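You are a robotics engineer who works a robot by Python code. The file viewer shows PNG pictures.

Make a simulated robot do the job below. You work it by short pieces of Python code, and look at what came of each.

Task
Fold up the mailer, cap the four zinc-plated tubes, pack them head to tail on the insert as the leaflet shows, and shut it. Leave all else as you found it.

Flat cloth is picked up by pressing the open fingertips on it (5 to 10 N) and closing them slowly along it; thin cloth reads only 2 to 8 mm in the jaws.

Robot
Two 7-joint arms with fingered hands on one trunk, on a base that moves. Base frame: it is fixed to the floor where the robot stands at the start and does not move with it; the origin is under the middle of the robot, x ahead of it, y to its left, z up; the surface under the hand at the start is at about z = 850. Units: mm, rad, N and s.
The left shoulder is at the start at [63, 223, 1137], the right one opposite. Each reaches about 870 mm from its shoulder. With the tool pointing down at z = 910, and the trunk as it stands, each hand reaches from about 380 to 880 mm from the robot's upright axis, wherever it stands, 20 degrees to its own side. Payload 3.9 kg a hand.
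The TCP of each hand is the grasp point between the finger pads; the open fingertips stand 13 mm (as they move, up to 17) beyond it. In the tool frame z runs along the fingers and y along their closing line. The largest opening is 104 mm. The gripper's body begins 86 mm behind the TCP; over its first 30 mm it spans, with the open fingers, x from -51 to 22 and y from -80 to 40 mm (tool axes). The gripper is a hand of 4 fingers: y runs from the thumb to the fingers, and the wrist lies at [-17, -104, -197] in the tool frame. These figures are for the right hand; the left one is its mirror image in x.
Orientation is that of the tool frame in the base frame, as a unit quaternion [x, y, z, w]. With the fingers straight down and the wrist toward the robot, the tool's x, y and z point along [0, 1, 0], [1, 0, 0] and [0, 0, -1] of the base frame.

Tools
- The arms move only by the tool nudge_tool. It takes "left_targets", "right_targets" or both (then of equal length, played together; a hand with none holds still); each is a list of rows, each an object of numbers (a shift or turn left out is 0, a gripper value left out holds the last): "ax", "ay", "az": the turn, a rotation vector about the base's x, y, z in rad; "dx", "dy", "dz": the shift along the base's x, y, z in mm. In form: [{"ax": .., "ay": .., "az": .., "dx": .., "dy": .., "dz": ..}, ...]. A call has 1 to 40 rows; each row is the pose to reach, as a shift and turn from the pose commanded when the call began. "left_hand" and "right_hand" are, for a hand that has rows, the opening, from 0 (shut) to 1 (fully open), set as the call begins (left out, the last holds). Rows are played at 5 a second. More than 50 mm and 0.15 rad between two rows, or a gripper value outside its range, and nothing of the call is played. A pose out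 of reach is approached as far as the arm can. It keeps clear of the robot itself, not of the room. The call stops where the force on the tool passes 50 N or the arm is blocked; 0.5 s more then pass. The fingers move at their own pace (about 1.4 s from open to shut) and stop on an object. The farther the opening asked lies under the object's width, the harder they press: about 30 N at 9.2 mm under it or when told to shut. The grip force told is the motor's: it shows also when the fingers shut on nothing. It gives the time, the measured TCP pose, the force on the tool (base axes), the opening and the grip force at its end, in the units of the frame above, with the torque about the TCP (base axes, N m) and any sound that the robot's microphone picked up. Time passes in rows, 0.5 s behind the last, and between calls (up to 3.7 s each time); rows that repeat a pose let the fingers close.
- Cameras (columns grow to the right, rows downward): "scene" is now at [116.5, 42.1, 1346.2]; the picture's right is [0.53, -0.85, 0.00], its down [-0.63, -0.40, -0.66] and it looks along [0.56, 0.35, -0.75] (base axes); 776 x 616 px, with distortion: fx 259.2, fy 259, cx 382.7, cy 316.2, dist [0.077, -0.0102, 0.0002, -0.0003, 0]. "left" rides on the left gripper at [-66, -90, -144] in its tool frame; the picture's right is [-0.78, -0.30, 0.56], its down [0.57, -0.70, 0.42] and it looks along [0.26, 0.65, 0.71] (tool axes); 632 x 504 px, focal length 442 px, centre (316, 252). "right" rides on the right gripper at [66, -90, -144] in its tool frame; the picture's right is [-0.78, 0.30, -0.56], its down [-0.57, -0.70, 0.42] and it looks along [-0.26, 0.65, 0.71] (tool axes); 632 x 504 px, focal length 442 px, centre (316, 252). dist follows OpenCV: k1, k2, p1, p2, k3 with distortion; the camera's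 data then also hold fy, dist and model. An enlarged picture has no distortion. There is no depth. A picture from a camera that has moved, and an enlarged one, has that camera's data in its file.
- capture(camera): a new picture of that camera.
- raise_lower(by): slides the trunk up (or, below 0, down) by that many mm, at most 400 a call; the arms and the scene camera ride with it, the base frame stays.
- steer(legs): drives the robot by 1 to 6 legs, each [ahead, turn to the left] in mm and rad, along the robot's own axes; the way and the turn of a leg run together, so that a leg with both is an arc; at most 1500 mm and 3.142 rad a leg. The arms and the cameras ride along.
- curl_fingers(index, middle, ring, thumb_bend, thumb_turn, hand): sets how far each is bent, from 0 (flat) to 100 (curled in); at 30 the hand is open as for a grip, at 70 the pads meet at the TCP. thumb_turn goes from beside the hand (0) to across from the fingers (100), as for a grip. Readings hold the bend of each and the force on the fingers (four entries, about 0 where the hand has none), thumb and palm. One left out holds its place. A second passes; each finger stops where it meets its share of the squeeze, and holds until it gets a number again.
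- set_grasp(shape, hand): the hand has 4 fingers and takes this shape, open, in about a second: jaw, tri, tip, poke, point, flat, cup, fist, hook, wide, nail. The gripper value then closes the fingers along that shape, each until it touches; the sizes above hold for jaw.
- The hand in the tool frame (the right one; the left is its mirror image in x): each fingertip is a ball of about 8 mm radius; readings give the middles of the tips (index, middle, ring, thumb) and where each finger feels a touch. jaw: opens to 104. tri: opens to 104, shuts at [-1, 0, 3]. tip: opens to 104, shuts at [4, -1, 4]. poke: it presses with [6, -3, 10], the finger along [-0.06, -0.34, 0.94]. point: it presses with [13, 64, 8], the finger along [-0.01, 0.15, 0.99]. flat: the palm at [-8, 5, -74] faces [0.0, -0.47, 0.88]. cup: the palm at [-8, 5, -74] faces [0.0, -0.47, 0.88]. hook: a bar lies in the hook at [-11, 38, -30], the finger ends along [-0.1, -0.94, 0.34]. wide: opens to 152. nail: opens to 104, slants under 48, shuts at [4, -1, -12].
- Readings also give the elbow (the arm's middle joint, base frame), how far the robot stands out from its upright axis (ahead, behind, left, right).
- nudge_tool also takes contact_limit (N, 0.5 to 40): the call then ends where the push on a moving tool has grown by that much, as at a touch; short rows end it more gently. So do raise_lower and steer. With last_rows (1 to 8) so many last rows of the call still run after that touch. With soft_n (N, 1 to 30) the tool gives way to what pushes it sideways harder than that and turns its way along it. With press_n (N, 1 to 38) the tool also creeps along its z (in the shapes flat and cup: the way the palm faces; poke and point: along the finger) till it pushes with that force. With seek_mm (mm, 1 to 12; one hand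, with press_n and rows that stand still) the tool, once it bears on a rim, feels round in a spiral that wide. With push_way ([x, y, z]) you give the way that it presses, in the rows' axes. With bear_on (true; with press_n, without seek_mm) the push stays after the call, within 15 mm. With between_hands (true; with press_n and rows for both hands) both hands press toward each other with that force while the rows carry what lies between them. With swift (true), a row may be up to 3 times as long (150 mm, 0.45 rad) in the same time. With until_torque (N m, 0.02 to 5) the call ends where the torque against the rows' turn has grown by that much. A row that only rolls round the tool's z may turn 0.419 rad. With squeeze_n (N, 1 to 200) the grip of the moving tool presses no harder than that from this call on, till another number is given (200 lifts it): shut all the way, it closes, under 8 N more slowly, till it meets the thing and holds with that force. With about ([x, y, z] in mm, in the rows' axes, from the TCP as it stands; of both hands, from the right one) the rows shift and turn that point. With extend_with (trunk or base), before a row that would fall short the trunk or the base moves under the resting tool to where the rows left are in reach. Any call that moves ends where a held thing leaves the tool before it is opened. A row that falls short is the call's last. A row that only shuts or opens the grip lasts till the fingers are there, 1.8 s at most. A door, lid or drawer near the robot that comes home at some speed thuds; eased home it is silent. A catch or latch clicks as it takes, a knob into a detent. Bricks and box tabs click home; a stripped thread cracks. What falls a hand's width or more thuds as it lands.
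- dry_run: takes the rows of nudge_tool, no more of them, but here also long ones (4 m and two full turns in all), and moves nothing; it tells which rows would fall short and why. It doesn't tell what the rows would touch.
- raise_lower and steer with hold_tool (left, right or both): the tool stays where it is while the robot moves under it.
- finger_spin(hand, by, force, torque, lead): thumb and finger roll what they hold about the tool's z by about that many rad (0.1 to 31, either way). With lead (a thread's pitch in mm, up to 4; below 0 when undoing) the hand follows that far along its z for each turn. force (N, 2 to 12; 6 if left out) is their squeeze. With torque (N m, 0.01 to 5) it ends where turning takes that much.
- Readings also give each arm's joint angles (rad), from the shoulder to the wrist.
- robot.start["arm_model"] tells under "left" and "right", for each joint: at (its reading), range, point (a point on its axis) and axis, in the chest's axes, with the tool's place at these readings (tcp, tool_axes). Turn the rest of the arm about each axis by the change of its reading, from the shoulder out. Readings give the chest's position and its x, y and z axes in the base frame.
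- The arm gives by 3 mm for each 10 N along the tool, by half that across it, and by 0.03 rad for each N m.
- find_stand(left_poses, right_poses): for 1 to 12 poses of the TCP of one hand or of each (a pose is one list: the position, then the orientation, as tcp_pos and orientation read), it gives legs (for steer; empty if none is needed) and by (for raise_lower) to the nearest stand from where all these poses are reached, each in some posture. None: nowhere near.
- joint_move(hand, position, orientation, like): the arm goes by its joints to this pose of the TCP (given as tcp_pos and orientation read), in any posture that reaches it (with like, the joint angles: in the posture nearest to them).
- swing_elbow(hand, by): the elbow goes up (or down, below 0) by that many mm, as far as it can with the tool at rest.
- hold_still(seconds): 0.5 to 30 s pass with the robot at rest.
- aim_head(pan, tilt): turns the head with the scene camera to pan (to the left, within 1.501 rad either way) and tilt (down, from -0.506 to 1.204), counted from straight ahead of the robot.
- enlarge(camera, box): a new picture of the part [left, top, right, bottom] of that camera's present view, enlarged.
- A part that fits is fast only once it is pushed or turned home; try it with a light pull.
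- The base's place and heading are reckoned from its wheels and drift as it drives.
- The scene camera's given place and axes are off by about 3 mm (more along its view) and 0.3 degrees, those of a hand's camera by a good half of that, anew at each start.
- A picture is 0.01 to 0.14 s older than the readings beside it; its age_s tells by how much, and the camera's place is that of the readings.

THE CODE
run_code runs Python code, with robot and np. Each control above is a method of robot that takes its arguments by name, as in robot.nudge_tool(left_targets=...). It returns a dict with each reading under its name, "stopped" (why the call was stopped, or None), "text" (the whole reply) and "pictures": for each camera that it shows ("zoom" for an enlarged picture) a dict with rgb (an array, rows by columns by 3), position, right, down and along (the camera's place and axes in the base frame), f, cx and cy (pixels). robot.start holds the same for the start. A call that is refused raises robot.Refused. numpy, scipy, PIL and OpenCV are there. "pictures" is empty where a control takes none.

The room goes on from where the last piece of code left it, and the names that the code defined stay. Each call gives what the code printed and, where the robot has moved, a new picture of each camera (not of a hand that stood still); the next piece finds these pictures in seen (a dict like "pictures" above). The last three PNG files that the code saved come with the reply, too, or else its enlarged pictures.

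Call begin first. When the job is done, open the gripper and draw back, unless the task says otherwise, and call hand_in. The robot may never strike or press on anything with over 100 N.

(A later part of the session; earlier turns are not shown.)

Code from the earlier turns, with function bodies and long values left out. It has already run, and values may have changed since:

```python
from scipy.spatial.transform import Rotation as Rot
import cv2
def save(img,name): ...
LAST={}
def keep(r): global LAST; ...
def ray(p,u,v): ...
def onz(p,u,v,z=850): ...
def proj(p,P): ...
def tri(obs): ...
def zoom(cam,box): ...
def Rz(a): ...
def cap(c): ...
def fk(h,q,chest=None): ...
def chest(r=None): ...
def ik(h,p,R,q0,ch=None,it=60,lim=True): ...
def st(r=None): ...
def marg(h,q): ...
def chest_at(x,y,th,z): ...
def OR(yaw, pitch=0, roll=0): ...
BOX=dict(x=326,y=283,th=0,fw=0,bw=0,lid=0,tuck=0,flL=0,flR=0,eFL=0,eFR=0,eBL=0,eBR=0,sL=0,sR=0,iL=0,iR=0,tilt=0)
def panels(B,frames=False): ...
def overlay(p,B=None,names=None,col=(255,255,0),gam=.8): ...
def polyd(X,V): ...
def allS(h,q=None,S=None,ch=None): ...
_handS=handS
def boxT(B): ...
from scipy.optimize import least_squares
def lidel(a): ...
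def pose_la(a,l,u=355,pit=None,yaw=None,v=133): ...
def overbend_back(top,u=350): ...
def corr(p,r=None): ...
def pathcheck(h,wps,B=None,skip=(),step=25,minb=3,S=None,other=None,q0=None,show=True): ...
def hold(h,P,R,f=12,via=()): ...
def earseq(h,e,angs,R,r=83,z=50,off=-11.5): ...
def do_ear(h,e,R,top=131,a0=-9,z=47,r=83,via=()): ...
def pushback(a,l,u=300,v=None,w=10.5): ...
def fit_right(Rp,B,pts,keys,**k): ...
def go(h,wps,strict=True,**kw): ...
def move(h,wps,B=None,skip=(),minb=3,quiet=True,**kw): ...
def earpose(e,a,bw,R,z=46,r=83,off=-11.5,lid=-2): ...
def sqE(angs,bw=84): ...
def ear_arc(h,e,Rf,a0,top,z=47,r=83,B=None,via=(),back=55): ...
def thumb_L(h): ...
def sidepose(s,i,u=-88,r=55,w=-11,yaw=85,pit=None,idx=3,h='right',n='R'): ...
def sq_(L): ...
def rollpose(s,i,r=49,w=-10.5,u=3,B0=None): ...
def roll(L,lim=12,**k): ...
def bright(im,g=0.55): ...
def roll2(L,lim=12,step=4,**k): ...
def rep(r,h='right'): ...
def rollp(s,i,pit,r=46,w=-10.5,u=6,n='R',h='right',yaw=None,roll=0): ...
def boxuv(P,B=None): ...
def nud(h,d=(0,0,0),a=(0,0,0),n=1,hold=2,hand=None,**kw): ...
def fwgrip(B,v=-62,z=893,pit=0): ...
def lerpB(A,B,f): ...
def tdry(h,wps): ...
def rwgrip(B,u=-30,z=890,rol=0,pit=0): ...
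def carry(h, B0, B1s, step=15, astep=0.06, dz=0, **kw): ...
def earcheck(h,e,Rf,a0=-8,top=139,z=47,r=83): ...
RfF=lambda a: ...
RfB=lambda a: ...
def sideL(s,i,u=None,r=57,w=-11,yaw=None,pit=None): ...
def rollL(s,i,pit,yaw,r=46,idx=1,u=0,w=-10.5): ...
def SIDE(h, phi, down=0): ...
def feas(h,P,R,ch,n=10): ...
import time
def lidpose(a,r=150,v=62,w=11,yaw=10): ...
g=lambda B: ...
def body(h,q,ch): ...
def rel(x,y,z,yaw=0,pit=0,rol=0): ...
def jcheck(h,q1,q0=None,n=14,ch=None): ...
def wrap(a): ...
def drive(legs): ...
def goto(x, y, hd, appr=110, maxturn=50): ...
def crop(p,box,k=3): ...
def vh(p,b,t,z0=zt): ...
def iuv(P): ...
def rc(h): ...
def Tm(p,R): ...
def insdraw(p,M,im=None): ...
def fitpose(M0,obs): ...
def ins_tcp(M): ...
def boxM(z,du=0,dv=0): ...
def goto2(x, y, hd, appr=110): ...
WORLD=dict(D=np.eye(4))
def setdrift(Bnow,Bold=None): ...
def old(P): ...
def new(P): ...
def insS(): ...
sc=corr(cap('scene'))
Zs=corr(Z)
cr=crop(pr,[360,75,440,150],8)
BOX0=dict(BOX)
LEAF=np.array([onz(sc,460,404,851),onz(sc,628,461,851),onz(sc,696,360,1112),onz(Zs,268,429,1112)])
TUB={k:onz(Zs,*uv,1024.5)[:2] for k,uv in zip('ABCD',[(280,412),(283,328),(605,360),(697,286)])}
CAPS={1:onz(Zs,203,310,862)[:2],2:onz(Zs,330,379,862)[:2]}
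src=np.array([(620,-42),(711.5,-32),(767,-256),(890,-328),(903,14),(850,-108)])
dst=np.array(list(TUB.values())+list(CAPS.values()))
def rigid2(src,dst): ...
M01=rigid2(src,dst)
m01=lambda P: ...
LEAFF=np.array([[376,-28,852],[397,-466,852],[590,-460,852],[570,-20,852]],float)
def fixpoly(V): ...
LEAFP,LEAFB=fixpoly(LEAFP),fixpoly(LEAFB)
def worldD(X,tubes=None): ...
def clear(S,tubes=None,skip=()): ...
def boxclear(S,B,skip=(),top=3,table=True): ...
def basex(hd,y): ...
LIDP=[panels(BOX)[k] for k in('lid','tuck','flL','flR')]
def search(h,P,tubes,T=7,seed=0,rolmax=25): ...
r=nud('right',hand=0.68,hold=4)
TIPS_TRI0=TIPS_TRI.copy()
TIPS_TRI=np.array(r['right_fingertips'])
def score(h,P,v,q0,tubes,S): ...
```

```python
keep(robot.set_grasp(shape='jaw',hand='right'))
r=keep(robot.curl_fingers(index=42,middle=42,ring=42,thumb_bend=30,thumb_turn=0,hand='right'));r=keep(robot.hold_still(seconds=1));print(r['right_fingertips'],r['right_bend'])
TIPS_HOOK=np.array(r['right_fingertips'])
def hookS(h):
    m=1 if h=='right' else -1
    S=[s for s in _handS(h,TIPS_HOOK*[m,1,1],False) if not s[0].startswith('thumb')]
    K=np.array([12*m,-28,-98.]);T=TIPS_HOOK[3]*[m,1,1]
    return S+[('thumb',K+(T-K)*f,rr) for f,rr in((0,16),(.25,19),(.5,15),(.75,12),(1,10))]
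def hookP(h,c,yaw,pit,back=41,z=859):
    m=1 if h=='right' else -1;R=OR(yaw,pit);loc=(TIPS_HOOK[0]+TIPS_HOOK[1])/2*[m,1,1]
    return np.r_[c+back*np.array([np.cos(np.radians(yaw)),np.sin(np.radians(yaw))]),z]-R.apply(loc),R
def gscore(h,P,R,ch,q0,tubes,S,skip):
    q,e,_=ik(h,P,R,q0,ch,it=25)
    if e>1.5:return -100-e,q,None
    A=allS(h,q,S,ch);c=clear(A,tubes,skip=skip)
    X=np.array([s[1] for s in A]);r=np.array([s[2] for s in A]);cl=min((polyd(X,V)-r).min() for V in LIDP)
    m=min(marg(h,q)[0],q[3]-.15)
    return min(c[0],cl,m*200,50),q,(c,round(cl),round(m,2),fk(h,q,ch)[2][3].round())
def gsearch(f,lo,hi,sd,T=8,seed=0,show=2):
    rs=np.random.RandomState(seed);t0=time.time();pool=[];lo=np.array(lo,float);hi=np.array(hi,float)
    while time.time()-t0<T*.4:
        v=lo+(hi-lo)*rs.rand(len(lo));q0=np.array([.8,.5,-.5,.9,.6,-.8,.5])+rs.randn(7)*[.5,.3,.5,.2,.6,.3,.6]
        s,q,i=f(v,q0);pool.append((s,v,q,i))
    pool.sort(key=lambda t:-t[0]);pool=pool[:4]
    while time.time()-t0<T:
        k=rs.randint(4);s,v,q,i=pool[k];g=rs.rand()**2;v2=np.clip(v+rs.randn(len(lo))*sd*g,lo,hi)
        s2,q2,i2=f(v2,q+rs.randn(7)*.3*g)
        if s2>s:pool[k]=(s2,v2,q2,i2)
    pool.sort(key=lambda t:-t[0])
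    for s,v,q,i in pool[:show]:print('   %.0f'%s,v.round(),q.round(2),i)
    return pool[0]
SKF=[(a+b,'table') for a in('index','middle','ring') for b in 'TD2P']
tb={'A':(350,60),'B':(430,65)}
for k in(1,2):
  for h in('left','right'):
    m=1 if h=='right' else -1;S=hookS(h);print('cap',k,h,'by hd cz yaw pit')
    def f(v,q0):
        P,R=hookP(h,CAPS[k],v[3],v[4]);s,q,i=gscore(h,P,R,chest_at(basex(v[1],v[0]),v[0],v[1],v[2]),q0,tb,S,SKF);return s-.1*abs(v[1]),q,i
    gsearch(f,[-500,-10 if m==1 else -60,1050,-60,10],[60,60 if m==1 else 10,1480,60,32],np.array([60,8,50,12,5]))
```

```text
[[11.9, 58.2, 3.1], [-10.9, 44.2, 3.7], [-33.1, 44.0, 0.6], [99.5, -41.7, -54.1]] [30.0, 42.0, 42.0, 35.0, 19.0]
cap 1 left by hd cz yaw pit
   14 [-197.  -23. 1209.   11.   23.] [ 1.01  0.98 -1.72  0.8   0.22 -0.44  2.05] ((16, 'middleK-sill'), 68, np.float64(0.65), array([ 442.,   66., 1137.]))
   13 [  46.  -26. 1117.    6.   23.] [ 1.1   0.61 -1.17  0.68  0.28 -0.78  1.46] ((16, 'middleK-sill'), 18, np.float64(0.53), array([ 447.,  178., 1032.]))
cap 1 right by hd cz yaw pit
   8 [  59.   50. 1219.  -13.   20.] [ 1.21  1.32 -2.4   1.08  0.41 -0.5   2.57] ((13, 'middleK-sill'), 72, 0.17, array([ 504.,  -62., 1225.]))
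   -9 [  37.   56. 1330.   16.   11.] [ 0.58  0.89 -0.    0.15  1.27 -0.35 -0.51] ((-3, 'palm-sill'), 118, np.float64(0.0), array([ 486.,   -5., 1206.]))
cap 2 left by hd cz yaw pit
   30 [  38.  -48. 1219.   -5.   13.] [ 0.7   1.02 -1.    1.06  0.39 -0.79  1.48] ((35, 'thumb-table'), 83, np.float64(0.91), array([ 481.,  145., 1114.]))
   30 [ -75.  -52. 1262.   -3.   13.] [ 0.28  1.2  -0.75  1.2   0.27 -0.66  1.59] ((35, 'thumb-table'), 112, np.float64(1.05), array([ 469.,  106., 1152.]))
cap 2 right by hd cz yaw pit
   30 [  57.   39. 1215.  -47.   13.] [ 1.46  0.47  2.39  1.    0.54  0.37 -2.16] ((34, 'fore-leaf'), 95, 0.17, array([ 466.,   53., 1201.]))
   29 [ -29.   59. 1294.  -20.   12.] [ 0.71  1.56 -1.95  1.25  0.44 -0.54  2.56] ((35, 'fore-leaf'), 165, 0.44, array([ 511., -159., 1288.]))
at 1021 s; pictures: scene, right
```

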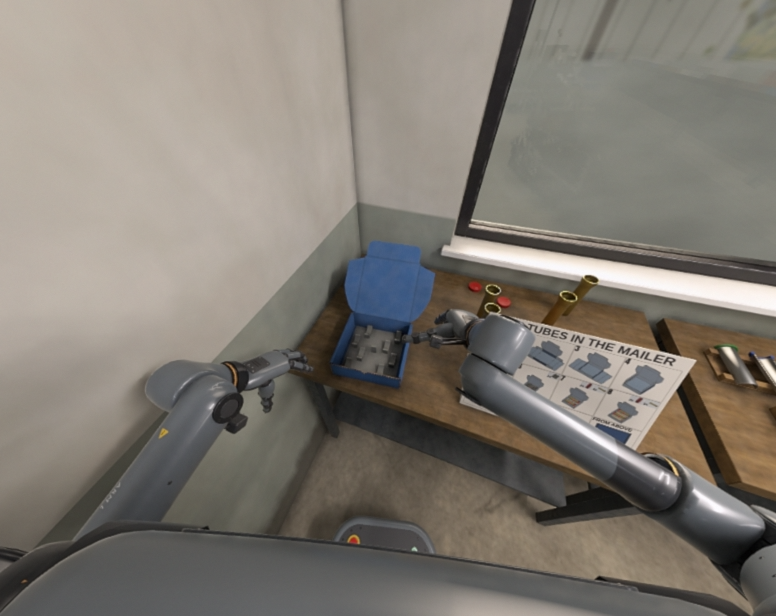

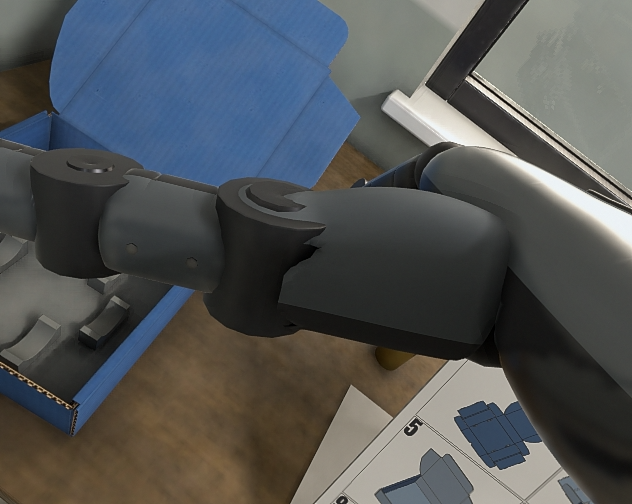

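```python
keep(robot.set_grasp(shape='jaw',hand='right'))
TIPS_HOOK[0]=[10.5,44.2,3.7]
tb={'A':(625,-425),'B':(710,-445),'C':TUB['C'],'D':(650,-525)}
SKT=[(a+b,'table') for a in('index','middle') for b in 'TD2']+[('thumb'+b,'table') for b in 'TD32']
St=_handS('left',TIPS_TRI0*[-1,1,1],False);Sh=hookS('left')
for by,hd in((-200,-25),(-200,-42),(-110,-38)):
    print('STAND',by,hd,round(basex(hd,by)))
    for k in(3,4):
        def f(v,q0):
            s,q,i=gscore('left',np.r_[CAPS[k],862],OR(v[1],0,v[2]),chest_at(basex(hd,by),by,hd,v[0]),q0,tb,St,SKT);return s-.3*abs(v[2]),q,i
        print(' pick',k,end='');gsearch(f,[1100,-130,-12],[1480,20,12],np.array([50,15,5]),T=3.5,show=1)
    for k in(1,2):
        def f(v,q0):
            P,R=hookP('left',CAPS[k],v[1],v[2]);return gscore('left',P,R,chest_at(basex(hd,by),by,hd,v[0]),q0,tb,Sh,SKF+[('thumb','table')])
        print(' hook',k,end='');gsearch(f,[1050,-70,10],[1400,30,25],np.array([50,12,5]),T=3.5,show=1)
```

```text
STAND -200 -25 11
 pick 3   35 [ 1.142e+03 -8.700e+01  1.000e+00] [ 1.38  1.3  -1.86  1.28 -0.44  0.79  1.69] ((35, 'ringP-table'), 117, 0.7, array([ 441.,   95., 1185.]))
 pick 4   27 [1255.  -95.    0.] [ 1.5   0.82 -2.41  1.1   0.34  0.68  1.17] ((27, 'fore-leaf'), 225, 0.15, array([ 475.,  -30., 1271.]))
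 hook 1   14 [1188.    2.   25.] [ 0.74  1.02 -1.12  0.81  0.05 -0.3   1.67] ((14, 'middleK-sill'), 50, np.float64(0.66), array([ 423.,   85., 1086.]))
 hook 2   38 [1128.  -19.   25.] [ 0.63  1.11 -0.86  1.29  0.36 -0.37  1.08] ((38, 'fore-table'), 84, np.float64(1.14), array([ 408.,  117., 1034.]))
STAND -200 -42 3
 pick 3   36 [1252. -116.    4.] [ 1.04  1.43 -1.91  1.12 -0.14  0.97  0.93] ((37, 'ringP-table'), 148, 0.65, array([ 482.,   19., 1255.]))
 pick 4   36 [1330.  -98.    4.] [ 0.95  1.24 -1.53  1.28  2.48 -0.56 -1.42] ((37, 'ringP-table'), 263, 0.38, array([ 493.,  -22., 1294.]))
 hook 1   14 [1189.   -4.   25.] [ 0.09  1.   -0.05  1.01  0.34 -0.33  0.81] ((14, 'middleK-sill'), 71, np.float64(0.86), array([ 405.,   63., 1035.]))
 hook 2   38 [1111.  -20.   25.] [-0.05  1.32 -0.21  1.47  0.45 -0.36  1.01] ((38, 'fore-leaf'), 87, 1.05, array([ 405.,  113., 1031.]))
STAND -110 -38 0
 pick 3   36 [1212. -117.    4.] [ 1.36  1.19 -2.16  1.06 -0.06  0.96  1.06] ((37, 'ringP-table'), 135, 0.41, array([ 491.,   58., 1233.]))
 pick 4   36 [1306.  -94.    4.] [ 1.21  0.97 -1.73  1.16  2.45 -0.49 -1.16] ((37, 'ringP-table'), 262, 0.41, array([ 492.,    8., 1279.]))
 hook 1   14 [1163.   17.   25.] [ 0.44  0.83 -0.28  0.98 -0.14 -0.82  1.33] ((14, 'middleK-sill'), 75, np.float64(0.83), array([425.,  91., 999.]))
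 hook 2   39 [1187.  -15.   24.] [ 0.36  0.96 -0.52  1.22  0.07 -0.51  1.19] ((39, 'thumb-tubeC'), 80, np.float64(1.07), array([ 419.,  126., 1035.]))
at 1022 s; pictures: scene, right
```

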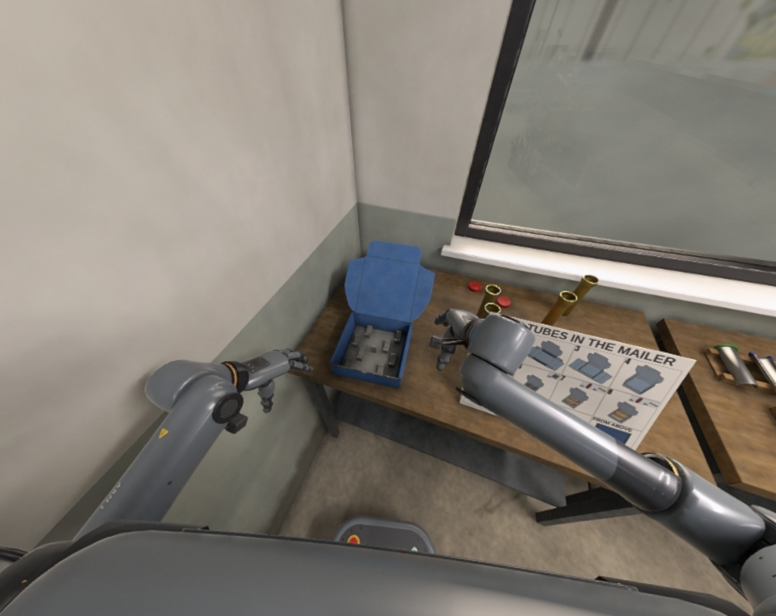

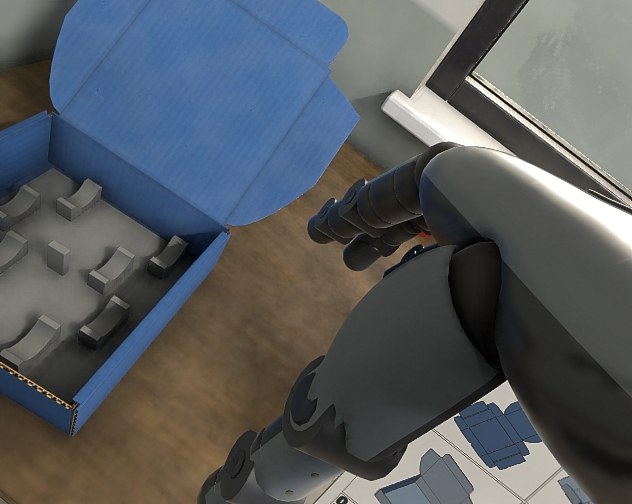

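```python
o,d=ray(sc,383,517);c=chest()[0];hd=LAST['robot x, y, heading'][2];fw=np.array([np.cos(hd),np.sin(hd),0]);b=np.r_[LAST['robot x, y, heading'][:2],0]
t=(235-(o-b)@fw)/(d@fw);zb=(o+t*d)[2];print('base top z',zb,[Rz(-np.degrees(hd)).apply(onz(sc,*uv,zb)-b).round() for uv in[(335,540),(342,524),(352,517),(415,522),(428,533),(434,552)]])
move('right',[((370,230,1190),OR(50,5))],step=35)
Z=zoom('scene',[445,300,715,480]);ZL=corr(Z);save(Z['rgb'],'z.png')
def leafpts(p,uv):
    n=np.cross(LEAF[1]-LEAF[0],LEAF[3]-LEAF[0]);n/=np.linalg.norm(n);c=LEAF.mean(0);out=[]
    for u,v in uv:
        o,d=ray(p,u,v);out.append(o+d*((c-o)@n)/(d@n))
    return np.array(out)
sift=cv2.SIFT_create(4000)
g=cv2.cvtColor(Z['rgb'],cv2.COLOR_RGB2GRAY);mask=np.zeros(g.shape,np.uint8);cv2.fillPoly(mask,[proj(ZL,LEAF).astype(np.int32)],255)
kp,des=sift.detectAndCompute(g,mask);LREF=dict(P=leafpts(ZL,[k.pt for k in kp]),des=des);print(len(kp))
```

```text
base top z 189.00566929208162 [array([147., 191., 189.]), array([197., 173., 189.]), array([223., 135., 189.]), array([ 233., -136.,  189.]), array([ 204., -190.,  189.]), array([ 151., -212.,  189.])]
right box (123, 'ringT-LEAF') other (196, 'indexT/middleP') room (178, 'palm-leaf') marg (0.23, 4) e0
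767
at 1024 s; pictures: scene, right, z.png
```

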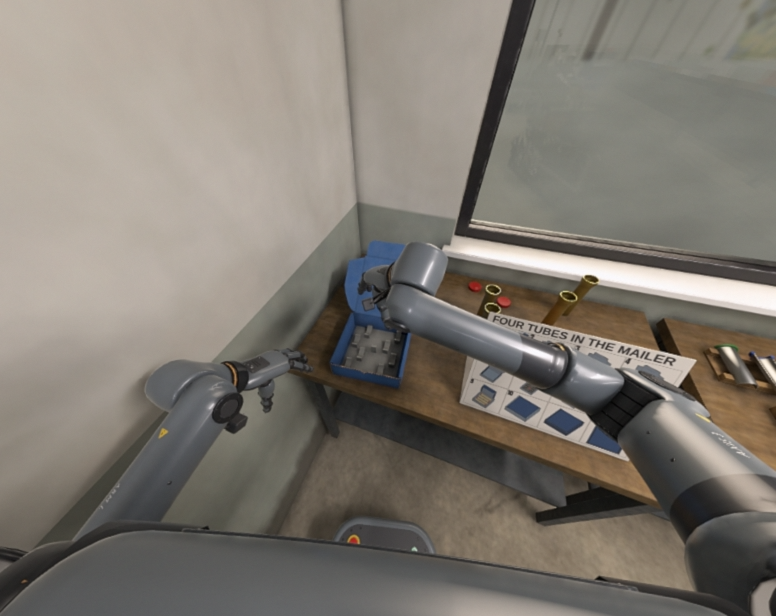

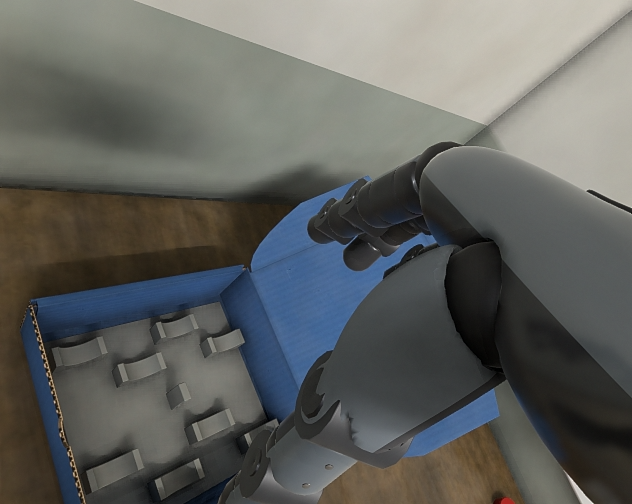

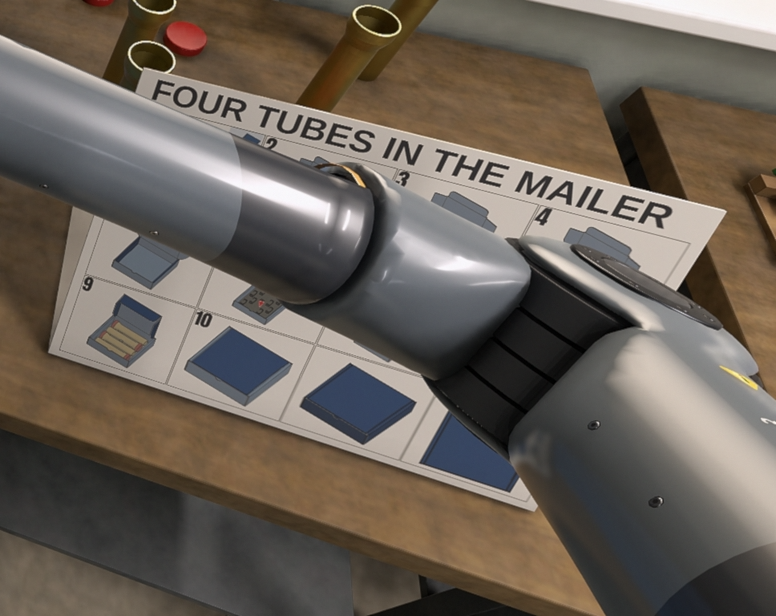

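```python
PR,RR_=rel(500,-330,1230,10,5)
move('right',[(PR,RR_)],step=45)
Z=zoom('scene',[445,300,715,480]);ZL=corr(Z);save(Z['rgb'],'z.png')
g=cv2.cvtColor(Z['rgb'],cv2.COLOR_RGB2GRAY);mask=np.zeros(g.shape,np.uint8);cv2.fillPoly(mask,[proj(ZL,LEAF).astype(np.int32)],255)
kp,des=sift.detectAndCompute(g,mask);LREF=dict(P=np.vstack([LREF['P'],leafpts(ZL,[k.pt for k in kp])]),des=np.vstack([LREF['des'],des]));print(len(kp))
LREFS=[(LREF['P'][:767],LREF['des'][:767]),(LREF['P'][767:],LREF['des'][767:])]
def localize(setit=True):
    s=corr(cap('scene'));uv=proj(s,new(LEAF));x0,y0=np.clip(uv.min(0)-12,0,[775,615]);x1,y1=np.clip(uv.max(0)+12,0,[776,616])
    Zq=corr(zoom('scene',[int(x0),int(y0),int(x1),int(y1)]));kp,des=sift.detectAndCompute(cv2.cvtColor(Zq['rgb'],cv2.COLOR_RGB2GRAY),None)
    P=[];U=[]
    for Pr,dr in LREFS:
        for a,b in cv2.BFMatcher().knnMatch(des,dr,k=2):
            if a.distance<.8*b.distance:P.append(Pr[a.trainIdx]);U.append(kp[a.queryIdx].pt)
    P=new(np.array(P));U=np.array(U);c=P.mean(0);ok=np.linalg.norm(proj(Zq,P)-U,axis=1)<70
    def mk(x):return Tm(c+[x[0],x[1],0],Rz(x[2]))@Tm(-c,Rz(0))
    def res(x,ok):
        M=mk(x);return (proj(Zq,P[ok]@M[:3,:3].T+M[:3,3])-U[ok]).ravel()
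    d=np.median((U-proj(Zq,P))[ok],axis=0);ok&=np.linalg.norm(U-proj(Zq,P)-d,axis=1)<25;x=np.zeros(3)
    for th in(10,5,4):
        x=least_squares(res,x,args=(ok,),loss='soft_l1',f_scale=1.5).x;e=np.linalg.norm(res(x,np.ones(len(P),bool)).reshape(-1,2),axis=1);ok=e<th
    print('localize: inliers',ok.sum(),'of',len(P),'rms %.1f'%np.sqrt((e[ok]**2).mean()),'shift',x.round(1))
    if ok.sum()<15:print('TOO FEW');return False
    if setit:
        WORLD['D']=WORLD['D']@np.linalg.inv(mk(x));syncbox()
    return True
def syncbox():
    global LIDP
    M=np.linalg.inv(WORLD['D'])@boxT(BOX0);BOX.update(x=M[0,3],y=M[1,3],th=np.degrees(np.arctan2(M[1,0],M[0,0])));LIDP=[panels(BOX)[k] for k in('lid','tuck','flL','flR')]
localize(False)
```

```text
right box (107, 'ringT-LEAF') other (213, 'indexT/middleP') room (194, 'palm-leaf') marg (0.12, 4) e0
1299
localize: inliers 878 of 1252 rms 0.6 shift [-0.   0.1  0. ]
at 1027 s; pictures: scene, right, z.png
```

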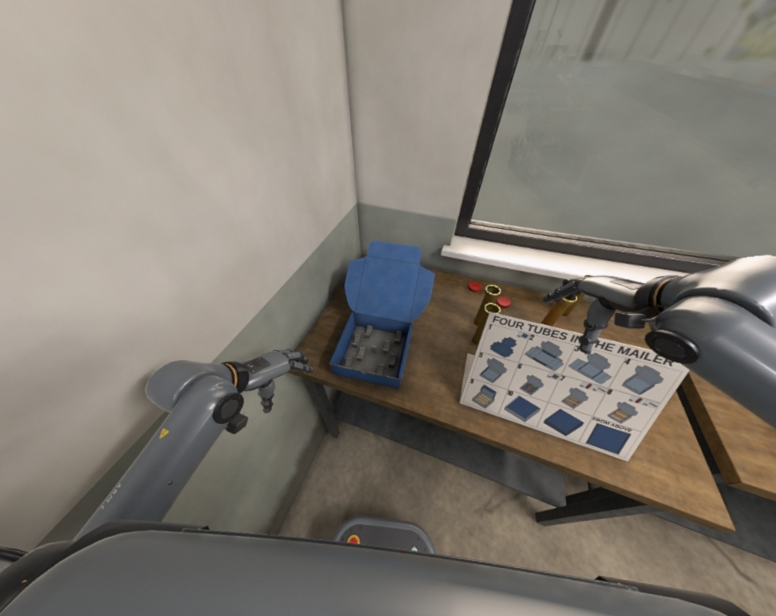

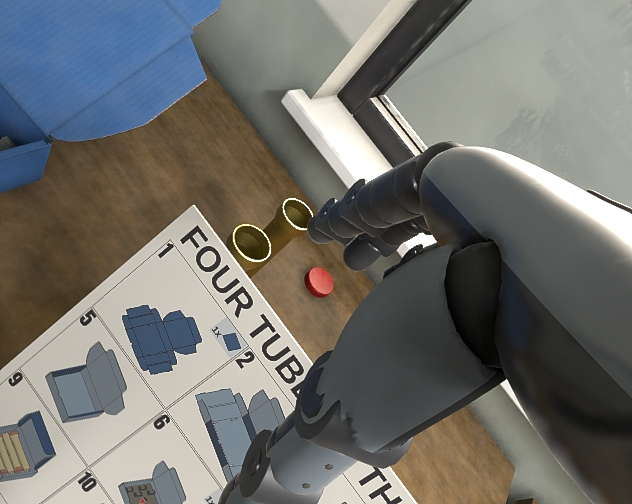

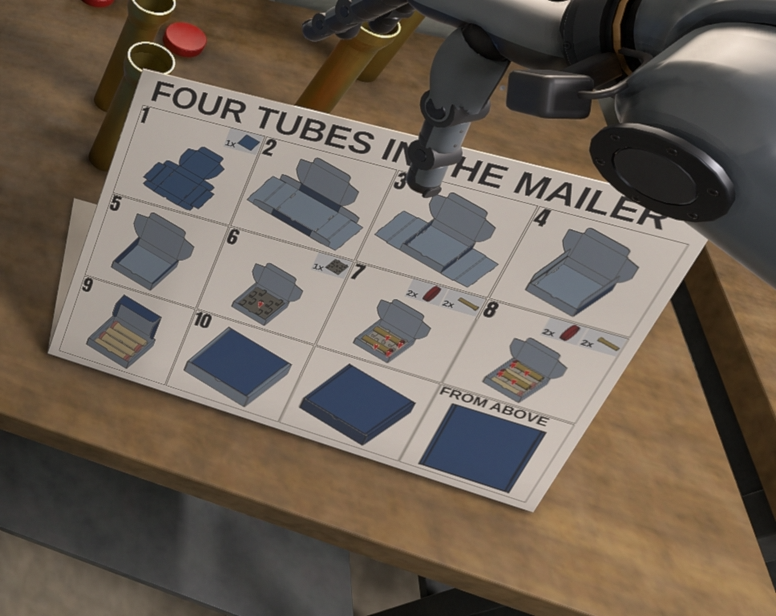

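```python
TEMP={'A':np.array([625.,-425]),'B':np.array([712.,-447]),'D':np.array([650.,-527])}
St_r=_handS('right',np.array([[11,42,4],[-11,43,4],[-30,-6.5,-54],[0.5,-44,3.]]),False)
def simS(h,wps,ch,q0,S,tubes=None,skip=(),show=True):
    q=np.array(q0,float);p,T,_,_=fk(h,q,ch);R=Rot.from_matrix(T);res=[]
    for P,Q in wps:
        dv=(Q*R.inv()).as_rotvec();n=max(1,int(max(np.linalg.norm(P-p)/30,np.linalg.norm(dv)/.12)));w=(999,'');mm=(9,0);em=0
        for i in range(1,n+1):
            q,e,pts=ik(h,p+(P-p)*i/n,Rot.from_rotvec(dv*i/n)*R,q,ch);em=max(em,e);w=min(w,clear(allS(h,q,S,ch),tubes,skip));mm=min(mm,marg(h,q))
        p,R=P,Q;res.append((w,mm,em))
        if show:print('  ',np.round(P),q.round(2),'elb',pts[3].round(),'e%.0f'%em,w,mm)
    return q,res
for by,hd,cz in((-330,50,1380),(-380,55,1330)):
    ch=chest_at(basex(hd,by),by,hd,cz);print(by,hd,basex(hd,by))
    w=[(np.r_[TUB['A'],1230],OR(60)),(np.r_[TUB['A'],1014],OR(60)),(np.r_[TUB['A'],1230],OR(60)),(np.r_[TEMP['A'],1230],OR(60)),(np.r_[TEMP['A'],1014],OR(60)),(np.r_[TEMP['A'],1100],OR(60)),
       (np.r_[TUB['D'],1080],OR(75,0,-12)),(np.r_[TUB['D'],1014],OR(75,0,-12))]
    simS('right',w,ch,LAST['right_joint angles'],St_r,tubes={})
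```

```text
-330 50 9.6645361429604
   [ 641.  -53. 1230.] [ 0.63  1.26 -0.43  1.93  1.13 -1.25  0.52] elb [ 510. -477. 1330.] e0 (78, 'thumbT-leaf') (0.25, 4)
   [ 641.  -53. 1014.] [ 0.4   1.04 -0.65  1.74  0.76 -0.87  0.54] elb [ 479. -478. 1246.] e0 (21, 'cam-leaf') (0.58, 4)
   [ 641.  -53. 1230.] [ 0.64  1.26 -0.44  1.93  1.13 -1.24  0.52] elb [ 510. -478. 1332.] e0 (51, 'cam-leaf') (0.58, 4)
   [ 625. -425. 1230.] [-0.71  0.93  1.08  2.23  1.55 -1.45 -0.21] elb [ 311. -680. 1273.] e0 (117, 'thumbT-leaf') (0.24, 4)
   [ 625. -425. 1014.] [-0.71  0.71  0.57  2.08  1.22 -1.05 -0.46] elb [ 264. -664. 1220.] e0 (28, 'cam-leaf') (0.27, 4)
   [ 625. -425. 1100.] [-0.74  0.78  0.76  2.2   1.33 -1.2  -0.36] elb [ 274. -676. 1242.] e0 (33, 'thumb1-leaf') (0.32, 4)
   [ 904. -339. 1080.] [ 0.55  1.1  -0.01  0.76  1.39 -1.15 -1.13] elb [ 503. -469. 1295.] e0 (58, 'middleT-sill') (0.42, 4)
   [ 904. -339. 1014.] [ 0.76  1.03 -0.24  0.36  1.56 -1.03 -1.4 ] elb [ 513. -418. 1307.] e1 (-3, 'middleT-sill') (0.32, 4)
-380 55 14.031984947840613
   [ 641.  -53. 1230.] [ 0.74  1.27 -0.42  1.87  1.17 -1.34  0.55] elb [ 530. -472. 1300.] e0 (37, 'thumbT-leaf') (0.24, 4)
   [ 641.  -53. 1014.] [ 0.45  1.11 -0.61  1.78  0.81 -0.96  0.61] elb [ 505. -489. 1218.] e0 (21, 'cam-leaf') (0.63, 4)
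   [ 641.  -53. 1230.] [ 0.75  1.28 -0.42  1.87  1.17 -1.34  0.55] elb [ 530. -473. 1301.] e0 (51, 'cam-leaf') (0.62, 4)
   [ 625. -425. 1230.] [-0.56  0.92  1.17  2.28  1.52 -1.65 -0.07] elb [ 364. -684. 1205.] e0 (117, 'thumbT-leaf') (0.22, 4)
   [ 625. -425. 1014.] [-0.66  0.58  0.7   2.22  1.13 -1.25 -0.35] elb [ 276. -676. 1145.] e0 (28, 'cam-leaf') (0.2, 4)
   [ 625. -425. 1100.] [-0.65  0.69  0.89  2.3   1.27 -1.41 -0.24] elb [ 303. -684. 1164.] e0 (33, 'thumb1-leaf') (0.21, 4)
   [ 904. -339. 1080.] [ 0.4   1.16  0.14  0.96  1.33 -1.21 -0.95] elb [ 510. -511. 1246.] e0 (58, 'middleT-sill') (0.32, 4)
   [ 904. -339. 1014.] [ 0.41  1.08  0.11  0.85  1.32 -1.11 -1.05] elb [ 507. -498. 1226.] e0 (-4, 'middleT-sill') (0.82, 4)
at 1027 s; pictures: none, as the robot has not moved
```

```python
def gotoW(x,y,hd,appr=150,last=True):
    # x,y,hd in the reference frame
    P=new([x,y,0]);dth=np.degrees(np.arctan2(WORLD['D'][1,0],WORLD['D'][0,0]));h=hd-dth
    if last:goto2(P[0],P[1],h,appr)
    else:
        a=np.radians(h);goto2(P[0]-appr*np.cos(a),P[1]-appr*np.sin(a),h,0.01)
def look(P):
    c=chest()[0];hd=LAST['robot x, y, heading'][2];d=np.array(P,float)-(c+[0,0,200])
    keep(robot.aim_head(pan=float(np.clip(wrap(np.arctan2(d[1],d[0])-hd),-1.5,1.5)),tilt=float(np.clip(np.arctan2(-d[2],np.hypot(d[0],d[1])),-.5,1.2))))
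def baseW():
    x,y,h=LAST['robot x, y, heading'];P=old([x,y,0]);return P[0].round(1),P[1].round(1),round(np.degrees(h+np.arctan2(WORLD['D'][1,0],WORLD['D'][0,0])),1)
def goto2(x,y,hd,appr=110):
    x0,y0,h0=LAST['robot x, y, heading'];hd=np.radians(hd)
    S=np.array([x-appr*np.cos(hd),y-appr*np.sin(hd)]);b=max(0,(x0-min(max(S[0],-200),-60))/np.cos(h0))
    A=np.array([x0-b*np.cos(h0),y0-b*np.sin(h0)]);d=S-A;L=np.linalg.norm(d);a=np.arctan2(d[1],d[0]);sg=1
    if a>np.radians(30):a-=np.pi;sg=-1
    if a<np.radians(-150):a+=np.pi;sg=-sg
    legs=[(-b,0),(0,wrap(a-h0)),(sg*L,0),(0,hd-a)];legs=[l for l in legs if abs(l[0])>1 or abs(l[1])>.004]
    print(np.round(legs,2).tolist());drive(legs)
    if appr>1:
        x0,y0,h0=LAST['robot x, y, heading'];drive([((x-x0)*np.cos(h0)+(y-y0)*np.sin(h0),0)])
gotoW(14,-380,55,appr=150,last=False)
look(new([520,-250,950]));localize();print(baseW());st()
```

```text
[[0.0, -1.74], [527.97, 0.0], [0.0, 2.41]]
drive [-75.5, -503.4, 0.987] None []
localize: inliers 360 of 738 rms 2.2 shift [-28.5  13.    1.1]
(np.float64(-52.3), np.float64(-506.6), np.float64(55.5))
base [-75.5, -503.4, 0.987] chest [-75.0, -505.4, 1425.8] out [577.0, 238.0, 432.0, 581.0] elb [-404.9, -348.0, 1200.3] [379.5, -728.3, 1352.5] 
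 qL [-0.515, 0.532, -0.066, 2.44, 0.628, -1.101, -0.222] 
 qR [-0.202, 1.314, 0.154, 2.347, 1.002, -1.061, 0.553]
at 1041 s; pictures: scene, right, left, 954_zoom.png
```

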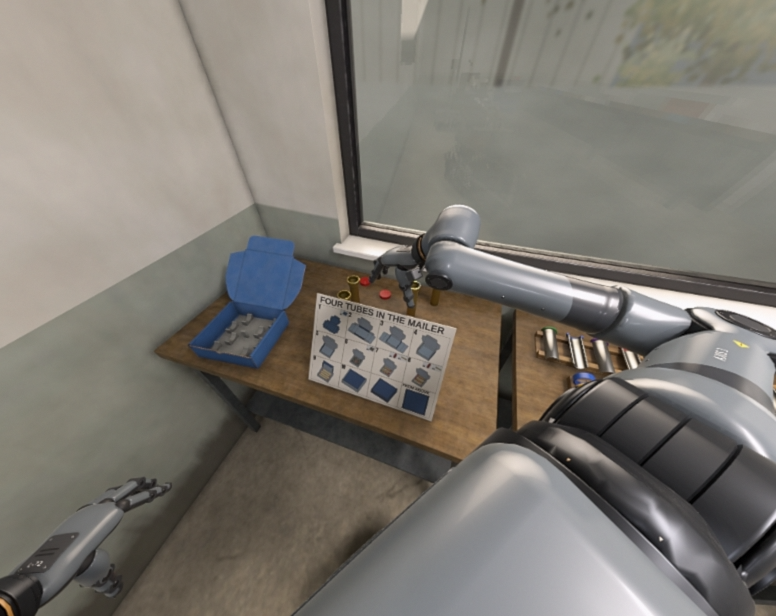

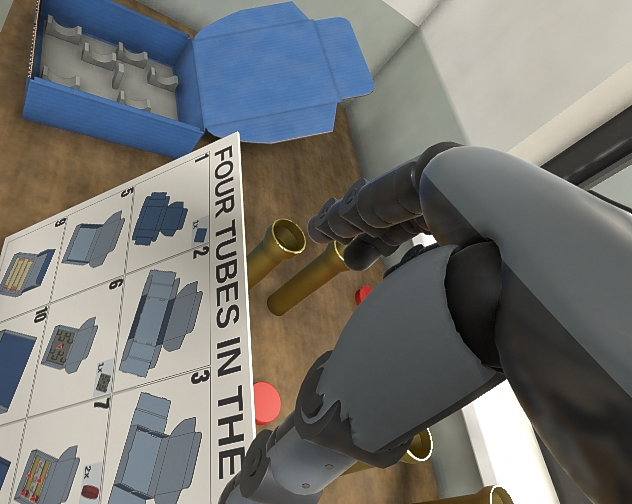

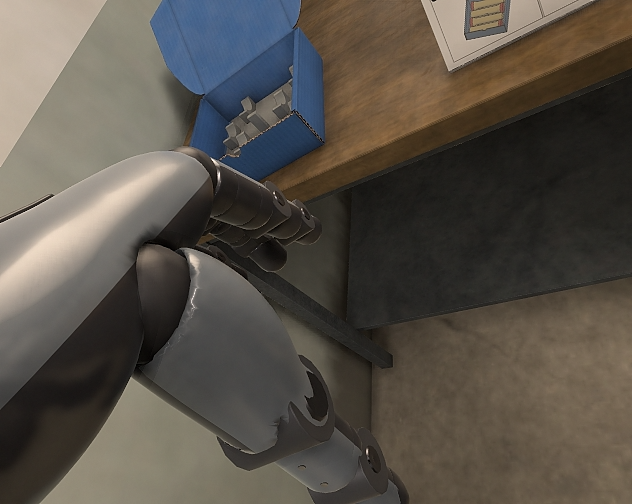

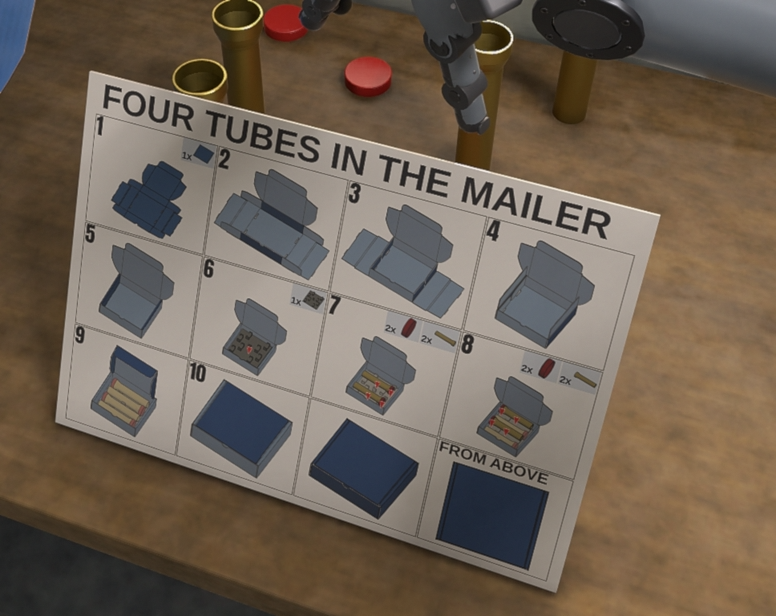

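```python
drive([(110,0)]);look(new([600,-250,950]));localize();print(baseW())
def wdraw(p,im=None):
    im=p['rgb'].copy() if im is None else im;a=np.linspace(0,2*np.pi,20)
    L=[np.c_[t[0]+23.5*np.cos(a),t[1]+23.5*np.sin(a),0*a+1024.5] for t in TUB.values()]+[np.c_[t[0]+26*np.cos(a),t[1]+26*np.sin(a),0*a+862] for t in CAPS.values()]
    L+=[LEAF,np.array([[918-.04*y,y,z] for y in range(-500,181,20) for z in(1012,955)])]
    for P in np.vstack(L):
        uv=proj(p,new(P))
        if abs(uv).max()<2000:cv2.circle(im,tuple(int(round(x)) for x in uv),1,(0,255,255),-1)
    return im
Z=corr(zoom('scene',[200,200,540,440]));save(wdraw(Z,overlay(Z,BOX)),'z.png')
pr=cap('right');save(wdraw(pr),'r.png');st()
```

```text
drive [-15.8, -418.7, 0.989] None []
localize: inliers 379 of 755 rms 2.2 shift [-0.  -1.5 -0.1]
(np.float64(9.4), np.float64(-422.0), np.float64(55.7))
base [-15.7, -418.5, 0.989] chest [-14.5, -414.3, 1426.2] out [577.0, 236.0, 432.0, 581.0] elb [-343.6, -257.6, 1200.4] [440.2, -640.2, 1354.3] 
 qL [-0.515, 0.532, -0.066, 2.44, 0.628, -1.101, -0.222] 
 qR [-0.202, 1.314, 0.154, 2.346, 1.002, -1.061, 0.552]
at 1044 s; pictures: scene, right, left, z.png, r.png
```

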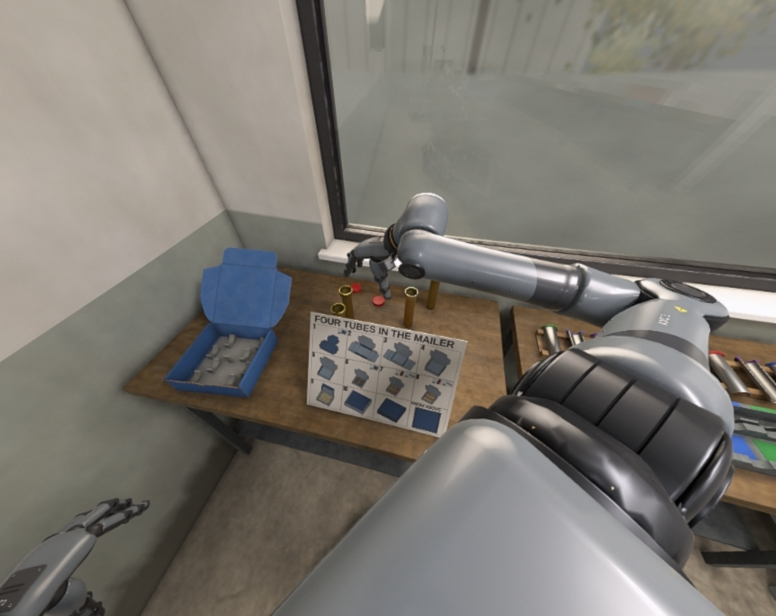

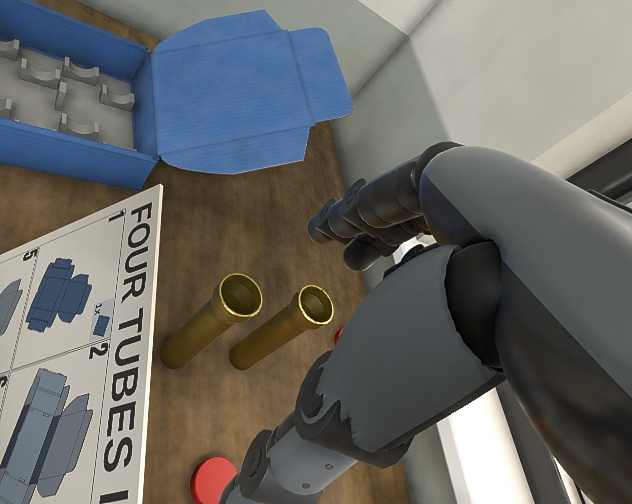

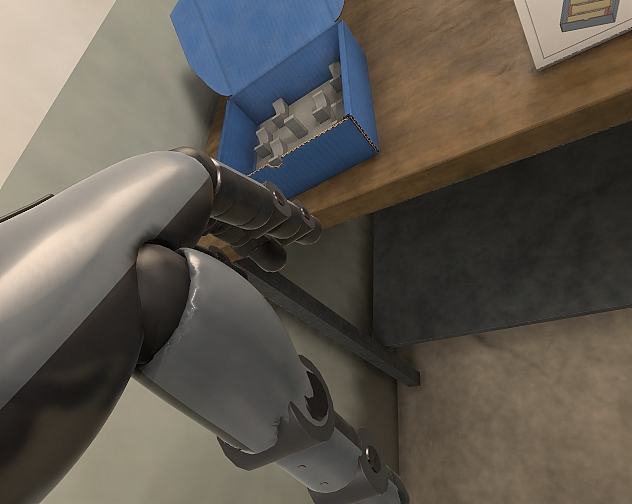

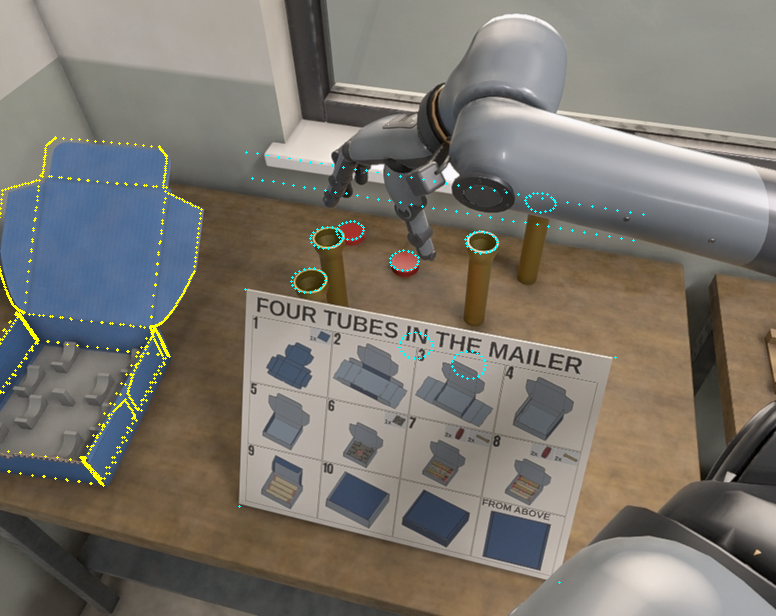

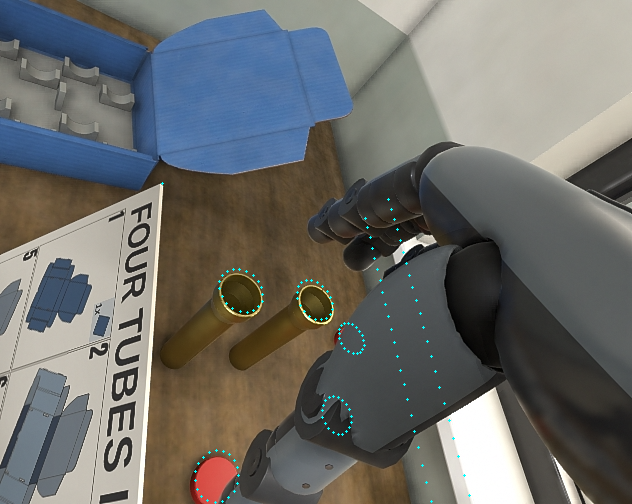

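```python
def toref(p):
    A=WORLD['D'][:3,:3];return dict(p,position=old(np.array(p['position'])),right=A@np.array(p['right']),down=A@np.array(p['down']),along=A@np.array(p['along']))
Zk=corr(zoom('scene',[305,225,365,275]));save(Zk['rgb'],'a.png');Zkr=toref(Zk)
print(tri([(Zs,52,150),(toref(Z),266,153)]),tri([(Zs,51,171),(toref(Z),265,164)]))
print([old(onz(pr,*uv,z)).round() for z in(990,975,960) for uv in[(436,420),(458,503)]])
```

```text
(array([976.6697843 , 181.82695022, 964.20278176]), [1.3, 1.3]) (array([956.530899  , 176.19136824, 954.53557548]), [1.0, 1.0])
[array([ 929., -155.,  990.]), array([ 933., -246.,  990.]), array([ 947., -150.,  975.]), array([ 952., -245.,  975.]), array([ 966., -146.,  960.]), array([ 971., -245.,  960.])]
at 1044 s; pictures: a.png
```

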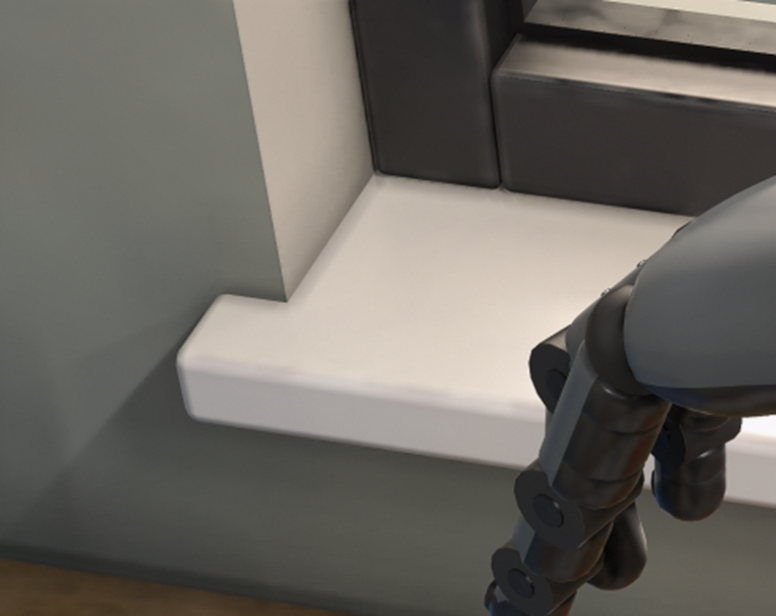

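```python
for nm,a,b,c in(('top',(179,355),(222,184),(52,147)),('bot',(190,417),(165,279),(52,171)),('wall',(220,295),(295,124),(63,125))):
    X,e=tri([(Zkr,*a),(cr,*b),(Zs,*c)]);print(nm,X.round(),e)
from scipy.ndimage import map_coordinates
def ringfit(p,c0,z,r0,mode='rim',rng=6,show=None,fitr=True,n=72,arc=None):
    # circle in the plane z, found as the strongest radial ridge (rim) or red edge (cap)
    im=p['rgb'].astype(float);ch=im[...,:2].mean(-1) if mode=='rim' else (im[...,0]-im[...,1:].max(-1)*1.0)/(im[...,0]+25)
    c=np.array(c0[:2],float);r=r0;a=np.linspace(0,2*np.pi,n,endpoint=False) if arc is None else np.radians(np.linspace(*arc,n));dirs=np.c_[np.cos(a),np.sin(a)]
    for w in(rng,rng/2,1.5):
        t=np.arange(-w,w+.01,.1);XY=c+dirs[:,None]*(r+t)[None,:,None];uv=proj(p,np.concatenate([XY,np.full(XY.shape[:2]+(1,),z)],-1))
        V=map_coordinates(ch,[uv[...,1],uv[...,0]],order=1);V=cv2.GaussianBlur(V,(0,0),3,sigmaY=.01)
        sc_=V if mode=='rim' else -np.gradient(V,axis=1)
        k=sc_.argmax(1);Q=XY[np.arange(n),k];ok=(k>0)&(k<len(t)-1)
        s=least_squares(lambda x:np.linalg.norm(Q[ok]-x[:2],axis=1)-(x[2] if fitr else r0),[*c,r],loss='cauchy',f_scale=.3);c=s.x[:2];r=s.x[2] if fitr else r0
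    inl=(np.abs(s.fun)<.5).sum()
    if show is not None:
        for P in np.c_[c+dirs*r,np.full(n,z)][::2]:
            uv=proj(p,P);cv2.circle(show,tuple(int(round(x)) for x in uv),1,(0,255,255),-1)
    return c,r,inl
def zoomP(cam,P,half=45):
    p=cap(cam);uv=proj(p,np.array(P,float));d=np.linalg.norm(np.array(P)-p['position']);w=half*p['f']/d;H_,W_=p['rgb'].shape[:2]
    x0=int(np.clip(uv[0]-w*1.25,0,W_-2.5*w));y0=int(np.clip(uv[1]-w,0,H_-2*w));return zoom(cam,[x0,y0,int(x0+2.5*w),int(y0+2*w)])
keep(robot.set_grasp(shape='tri',hand='right'));nud('right',hand=0.72,hold=3)
PA=new(np.r_[TUB['A'],1024.5]);move('right',[(PA+[20,-60,190],OR(85)),(PA+[0,0,60],OR(98))],step=30);rc('right')
z=zoomP('right',PA);im=z['rgb'].copy();print(ringfit(z,PA,1024.5,23,show=im),PA);save(im,'a.png')
```

```text
top [970. 181. 970.] [1.2, 0.8, 0.9]
bot [961. 176. 950.] [1.3, 1.9, 0.8]
wall [1001.  179.  976.] [1.8, 1.4, 0.5]
None [536.6, -180.8, 1231.2] F [0.0, 1.0, 0.1] op 72.7 0.0 [0.0, 0.1, 0.0, 0.0, 0.0, 0.0] []
right box (49, 'indexT-tubeA') other (526, 'cam/fore') room (100, 'cam-leaf') marg (0.27, 4) e0
   clear right (101, 'cam-leaf') elb [ 472. -453. 1299.] q [ 0.6   0.93 -0.52  1.41  1.34 -1.02 -0.46]
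(array([612.14303534, -43.94052778]), np.float64(22.843981690569883), np.int64(57)) [ 609.38756934  -38.51970324 1024.5       ]
at 1050 s; pictures: scene, right, a.png
```

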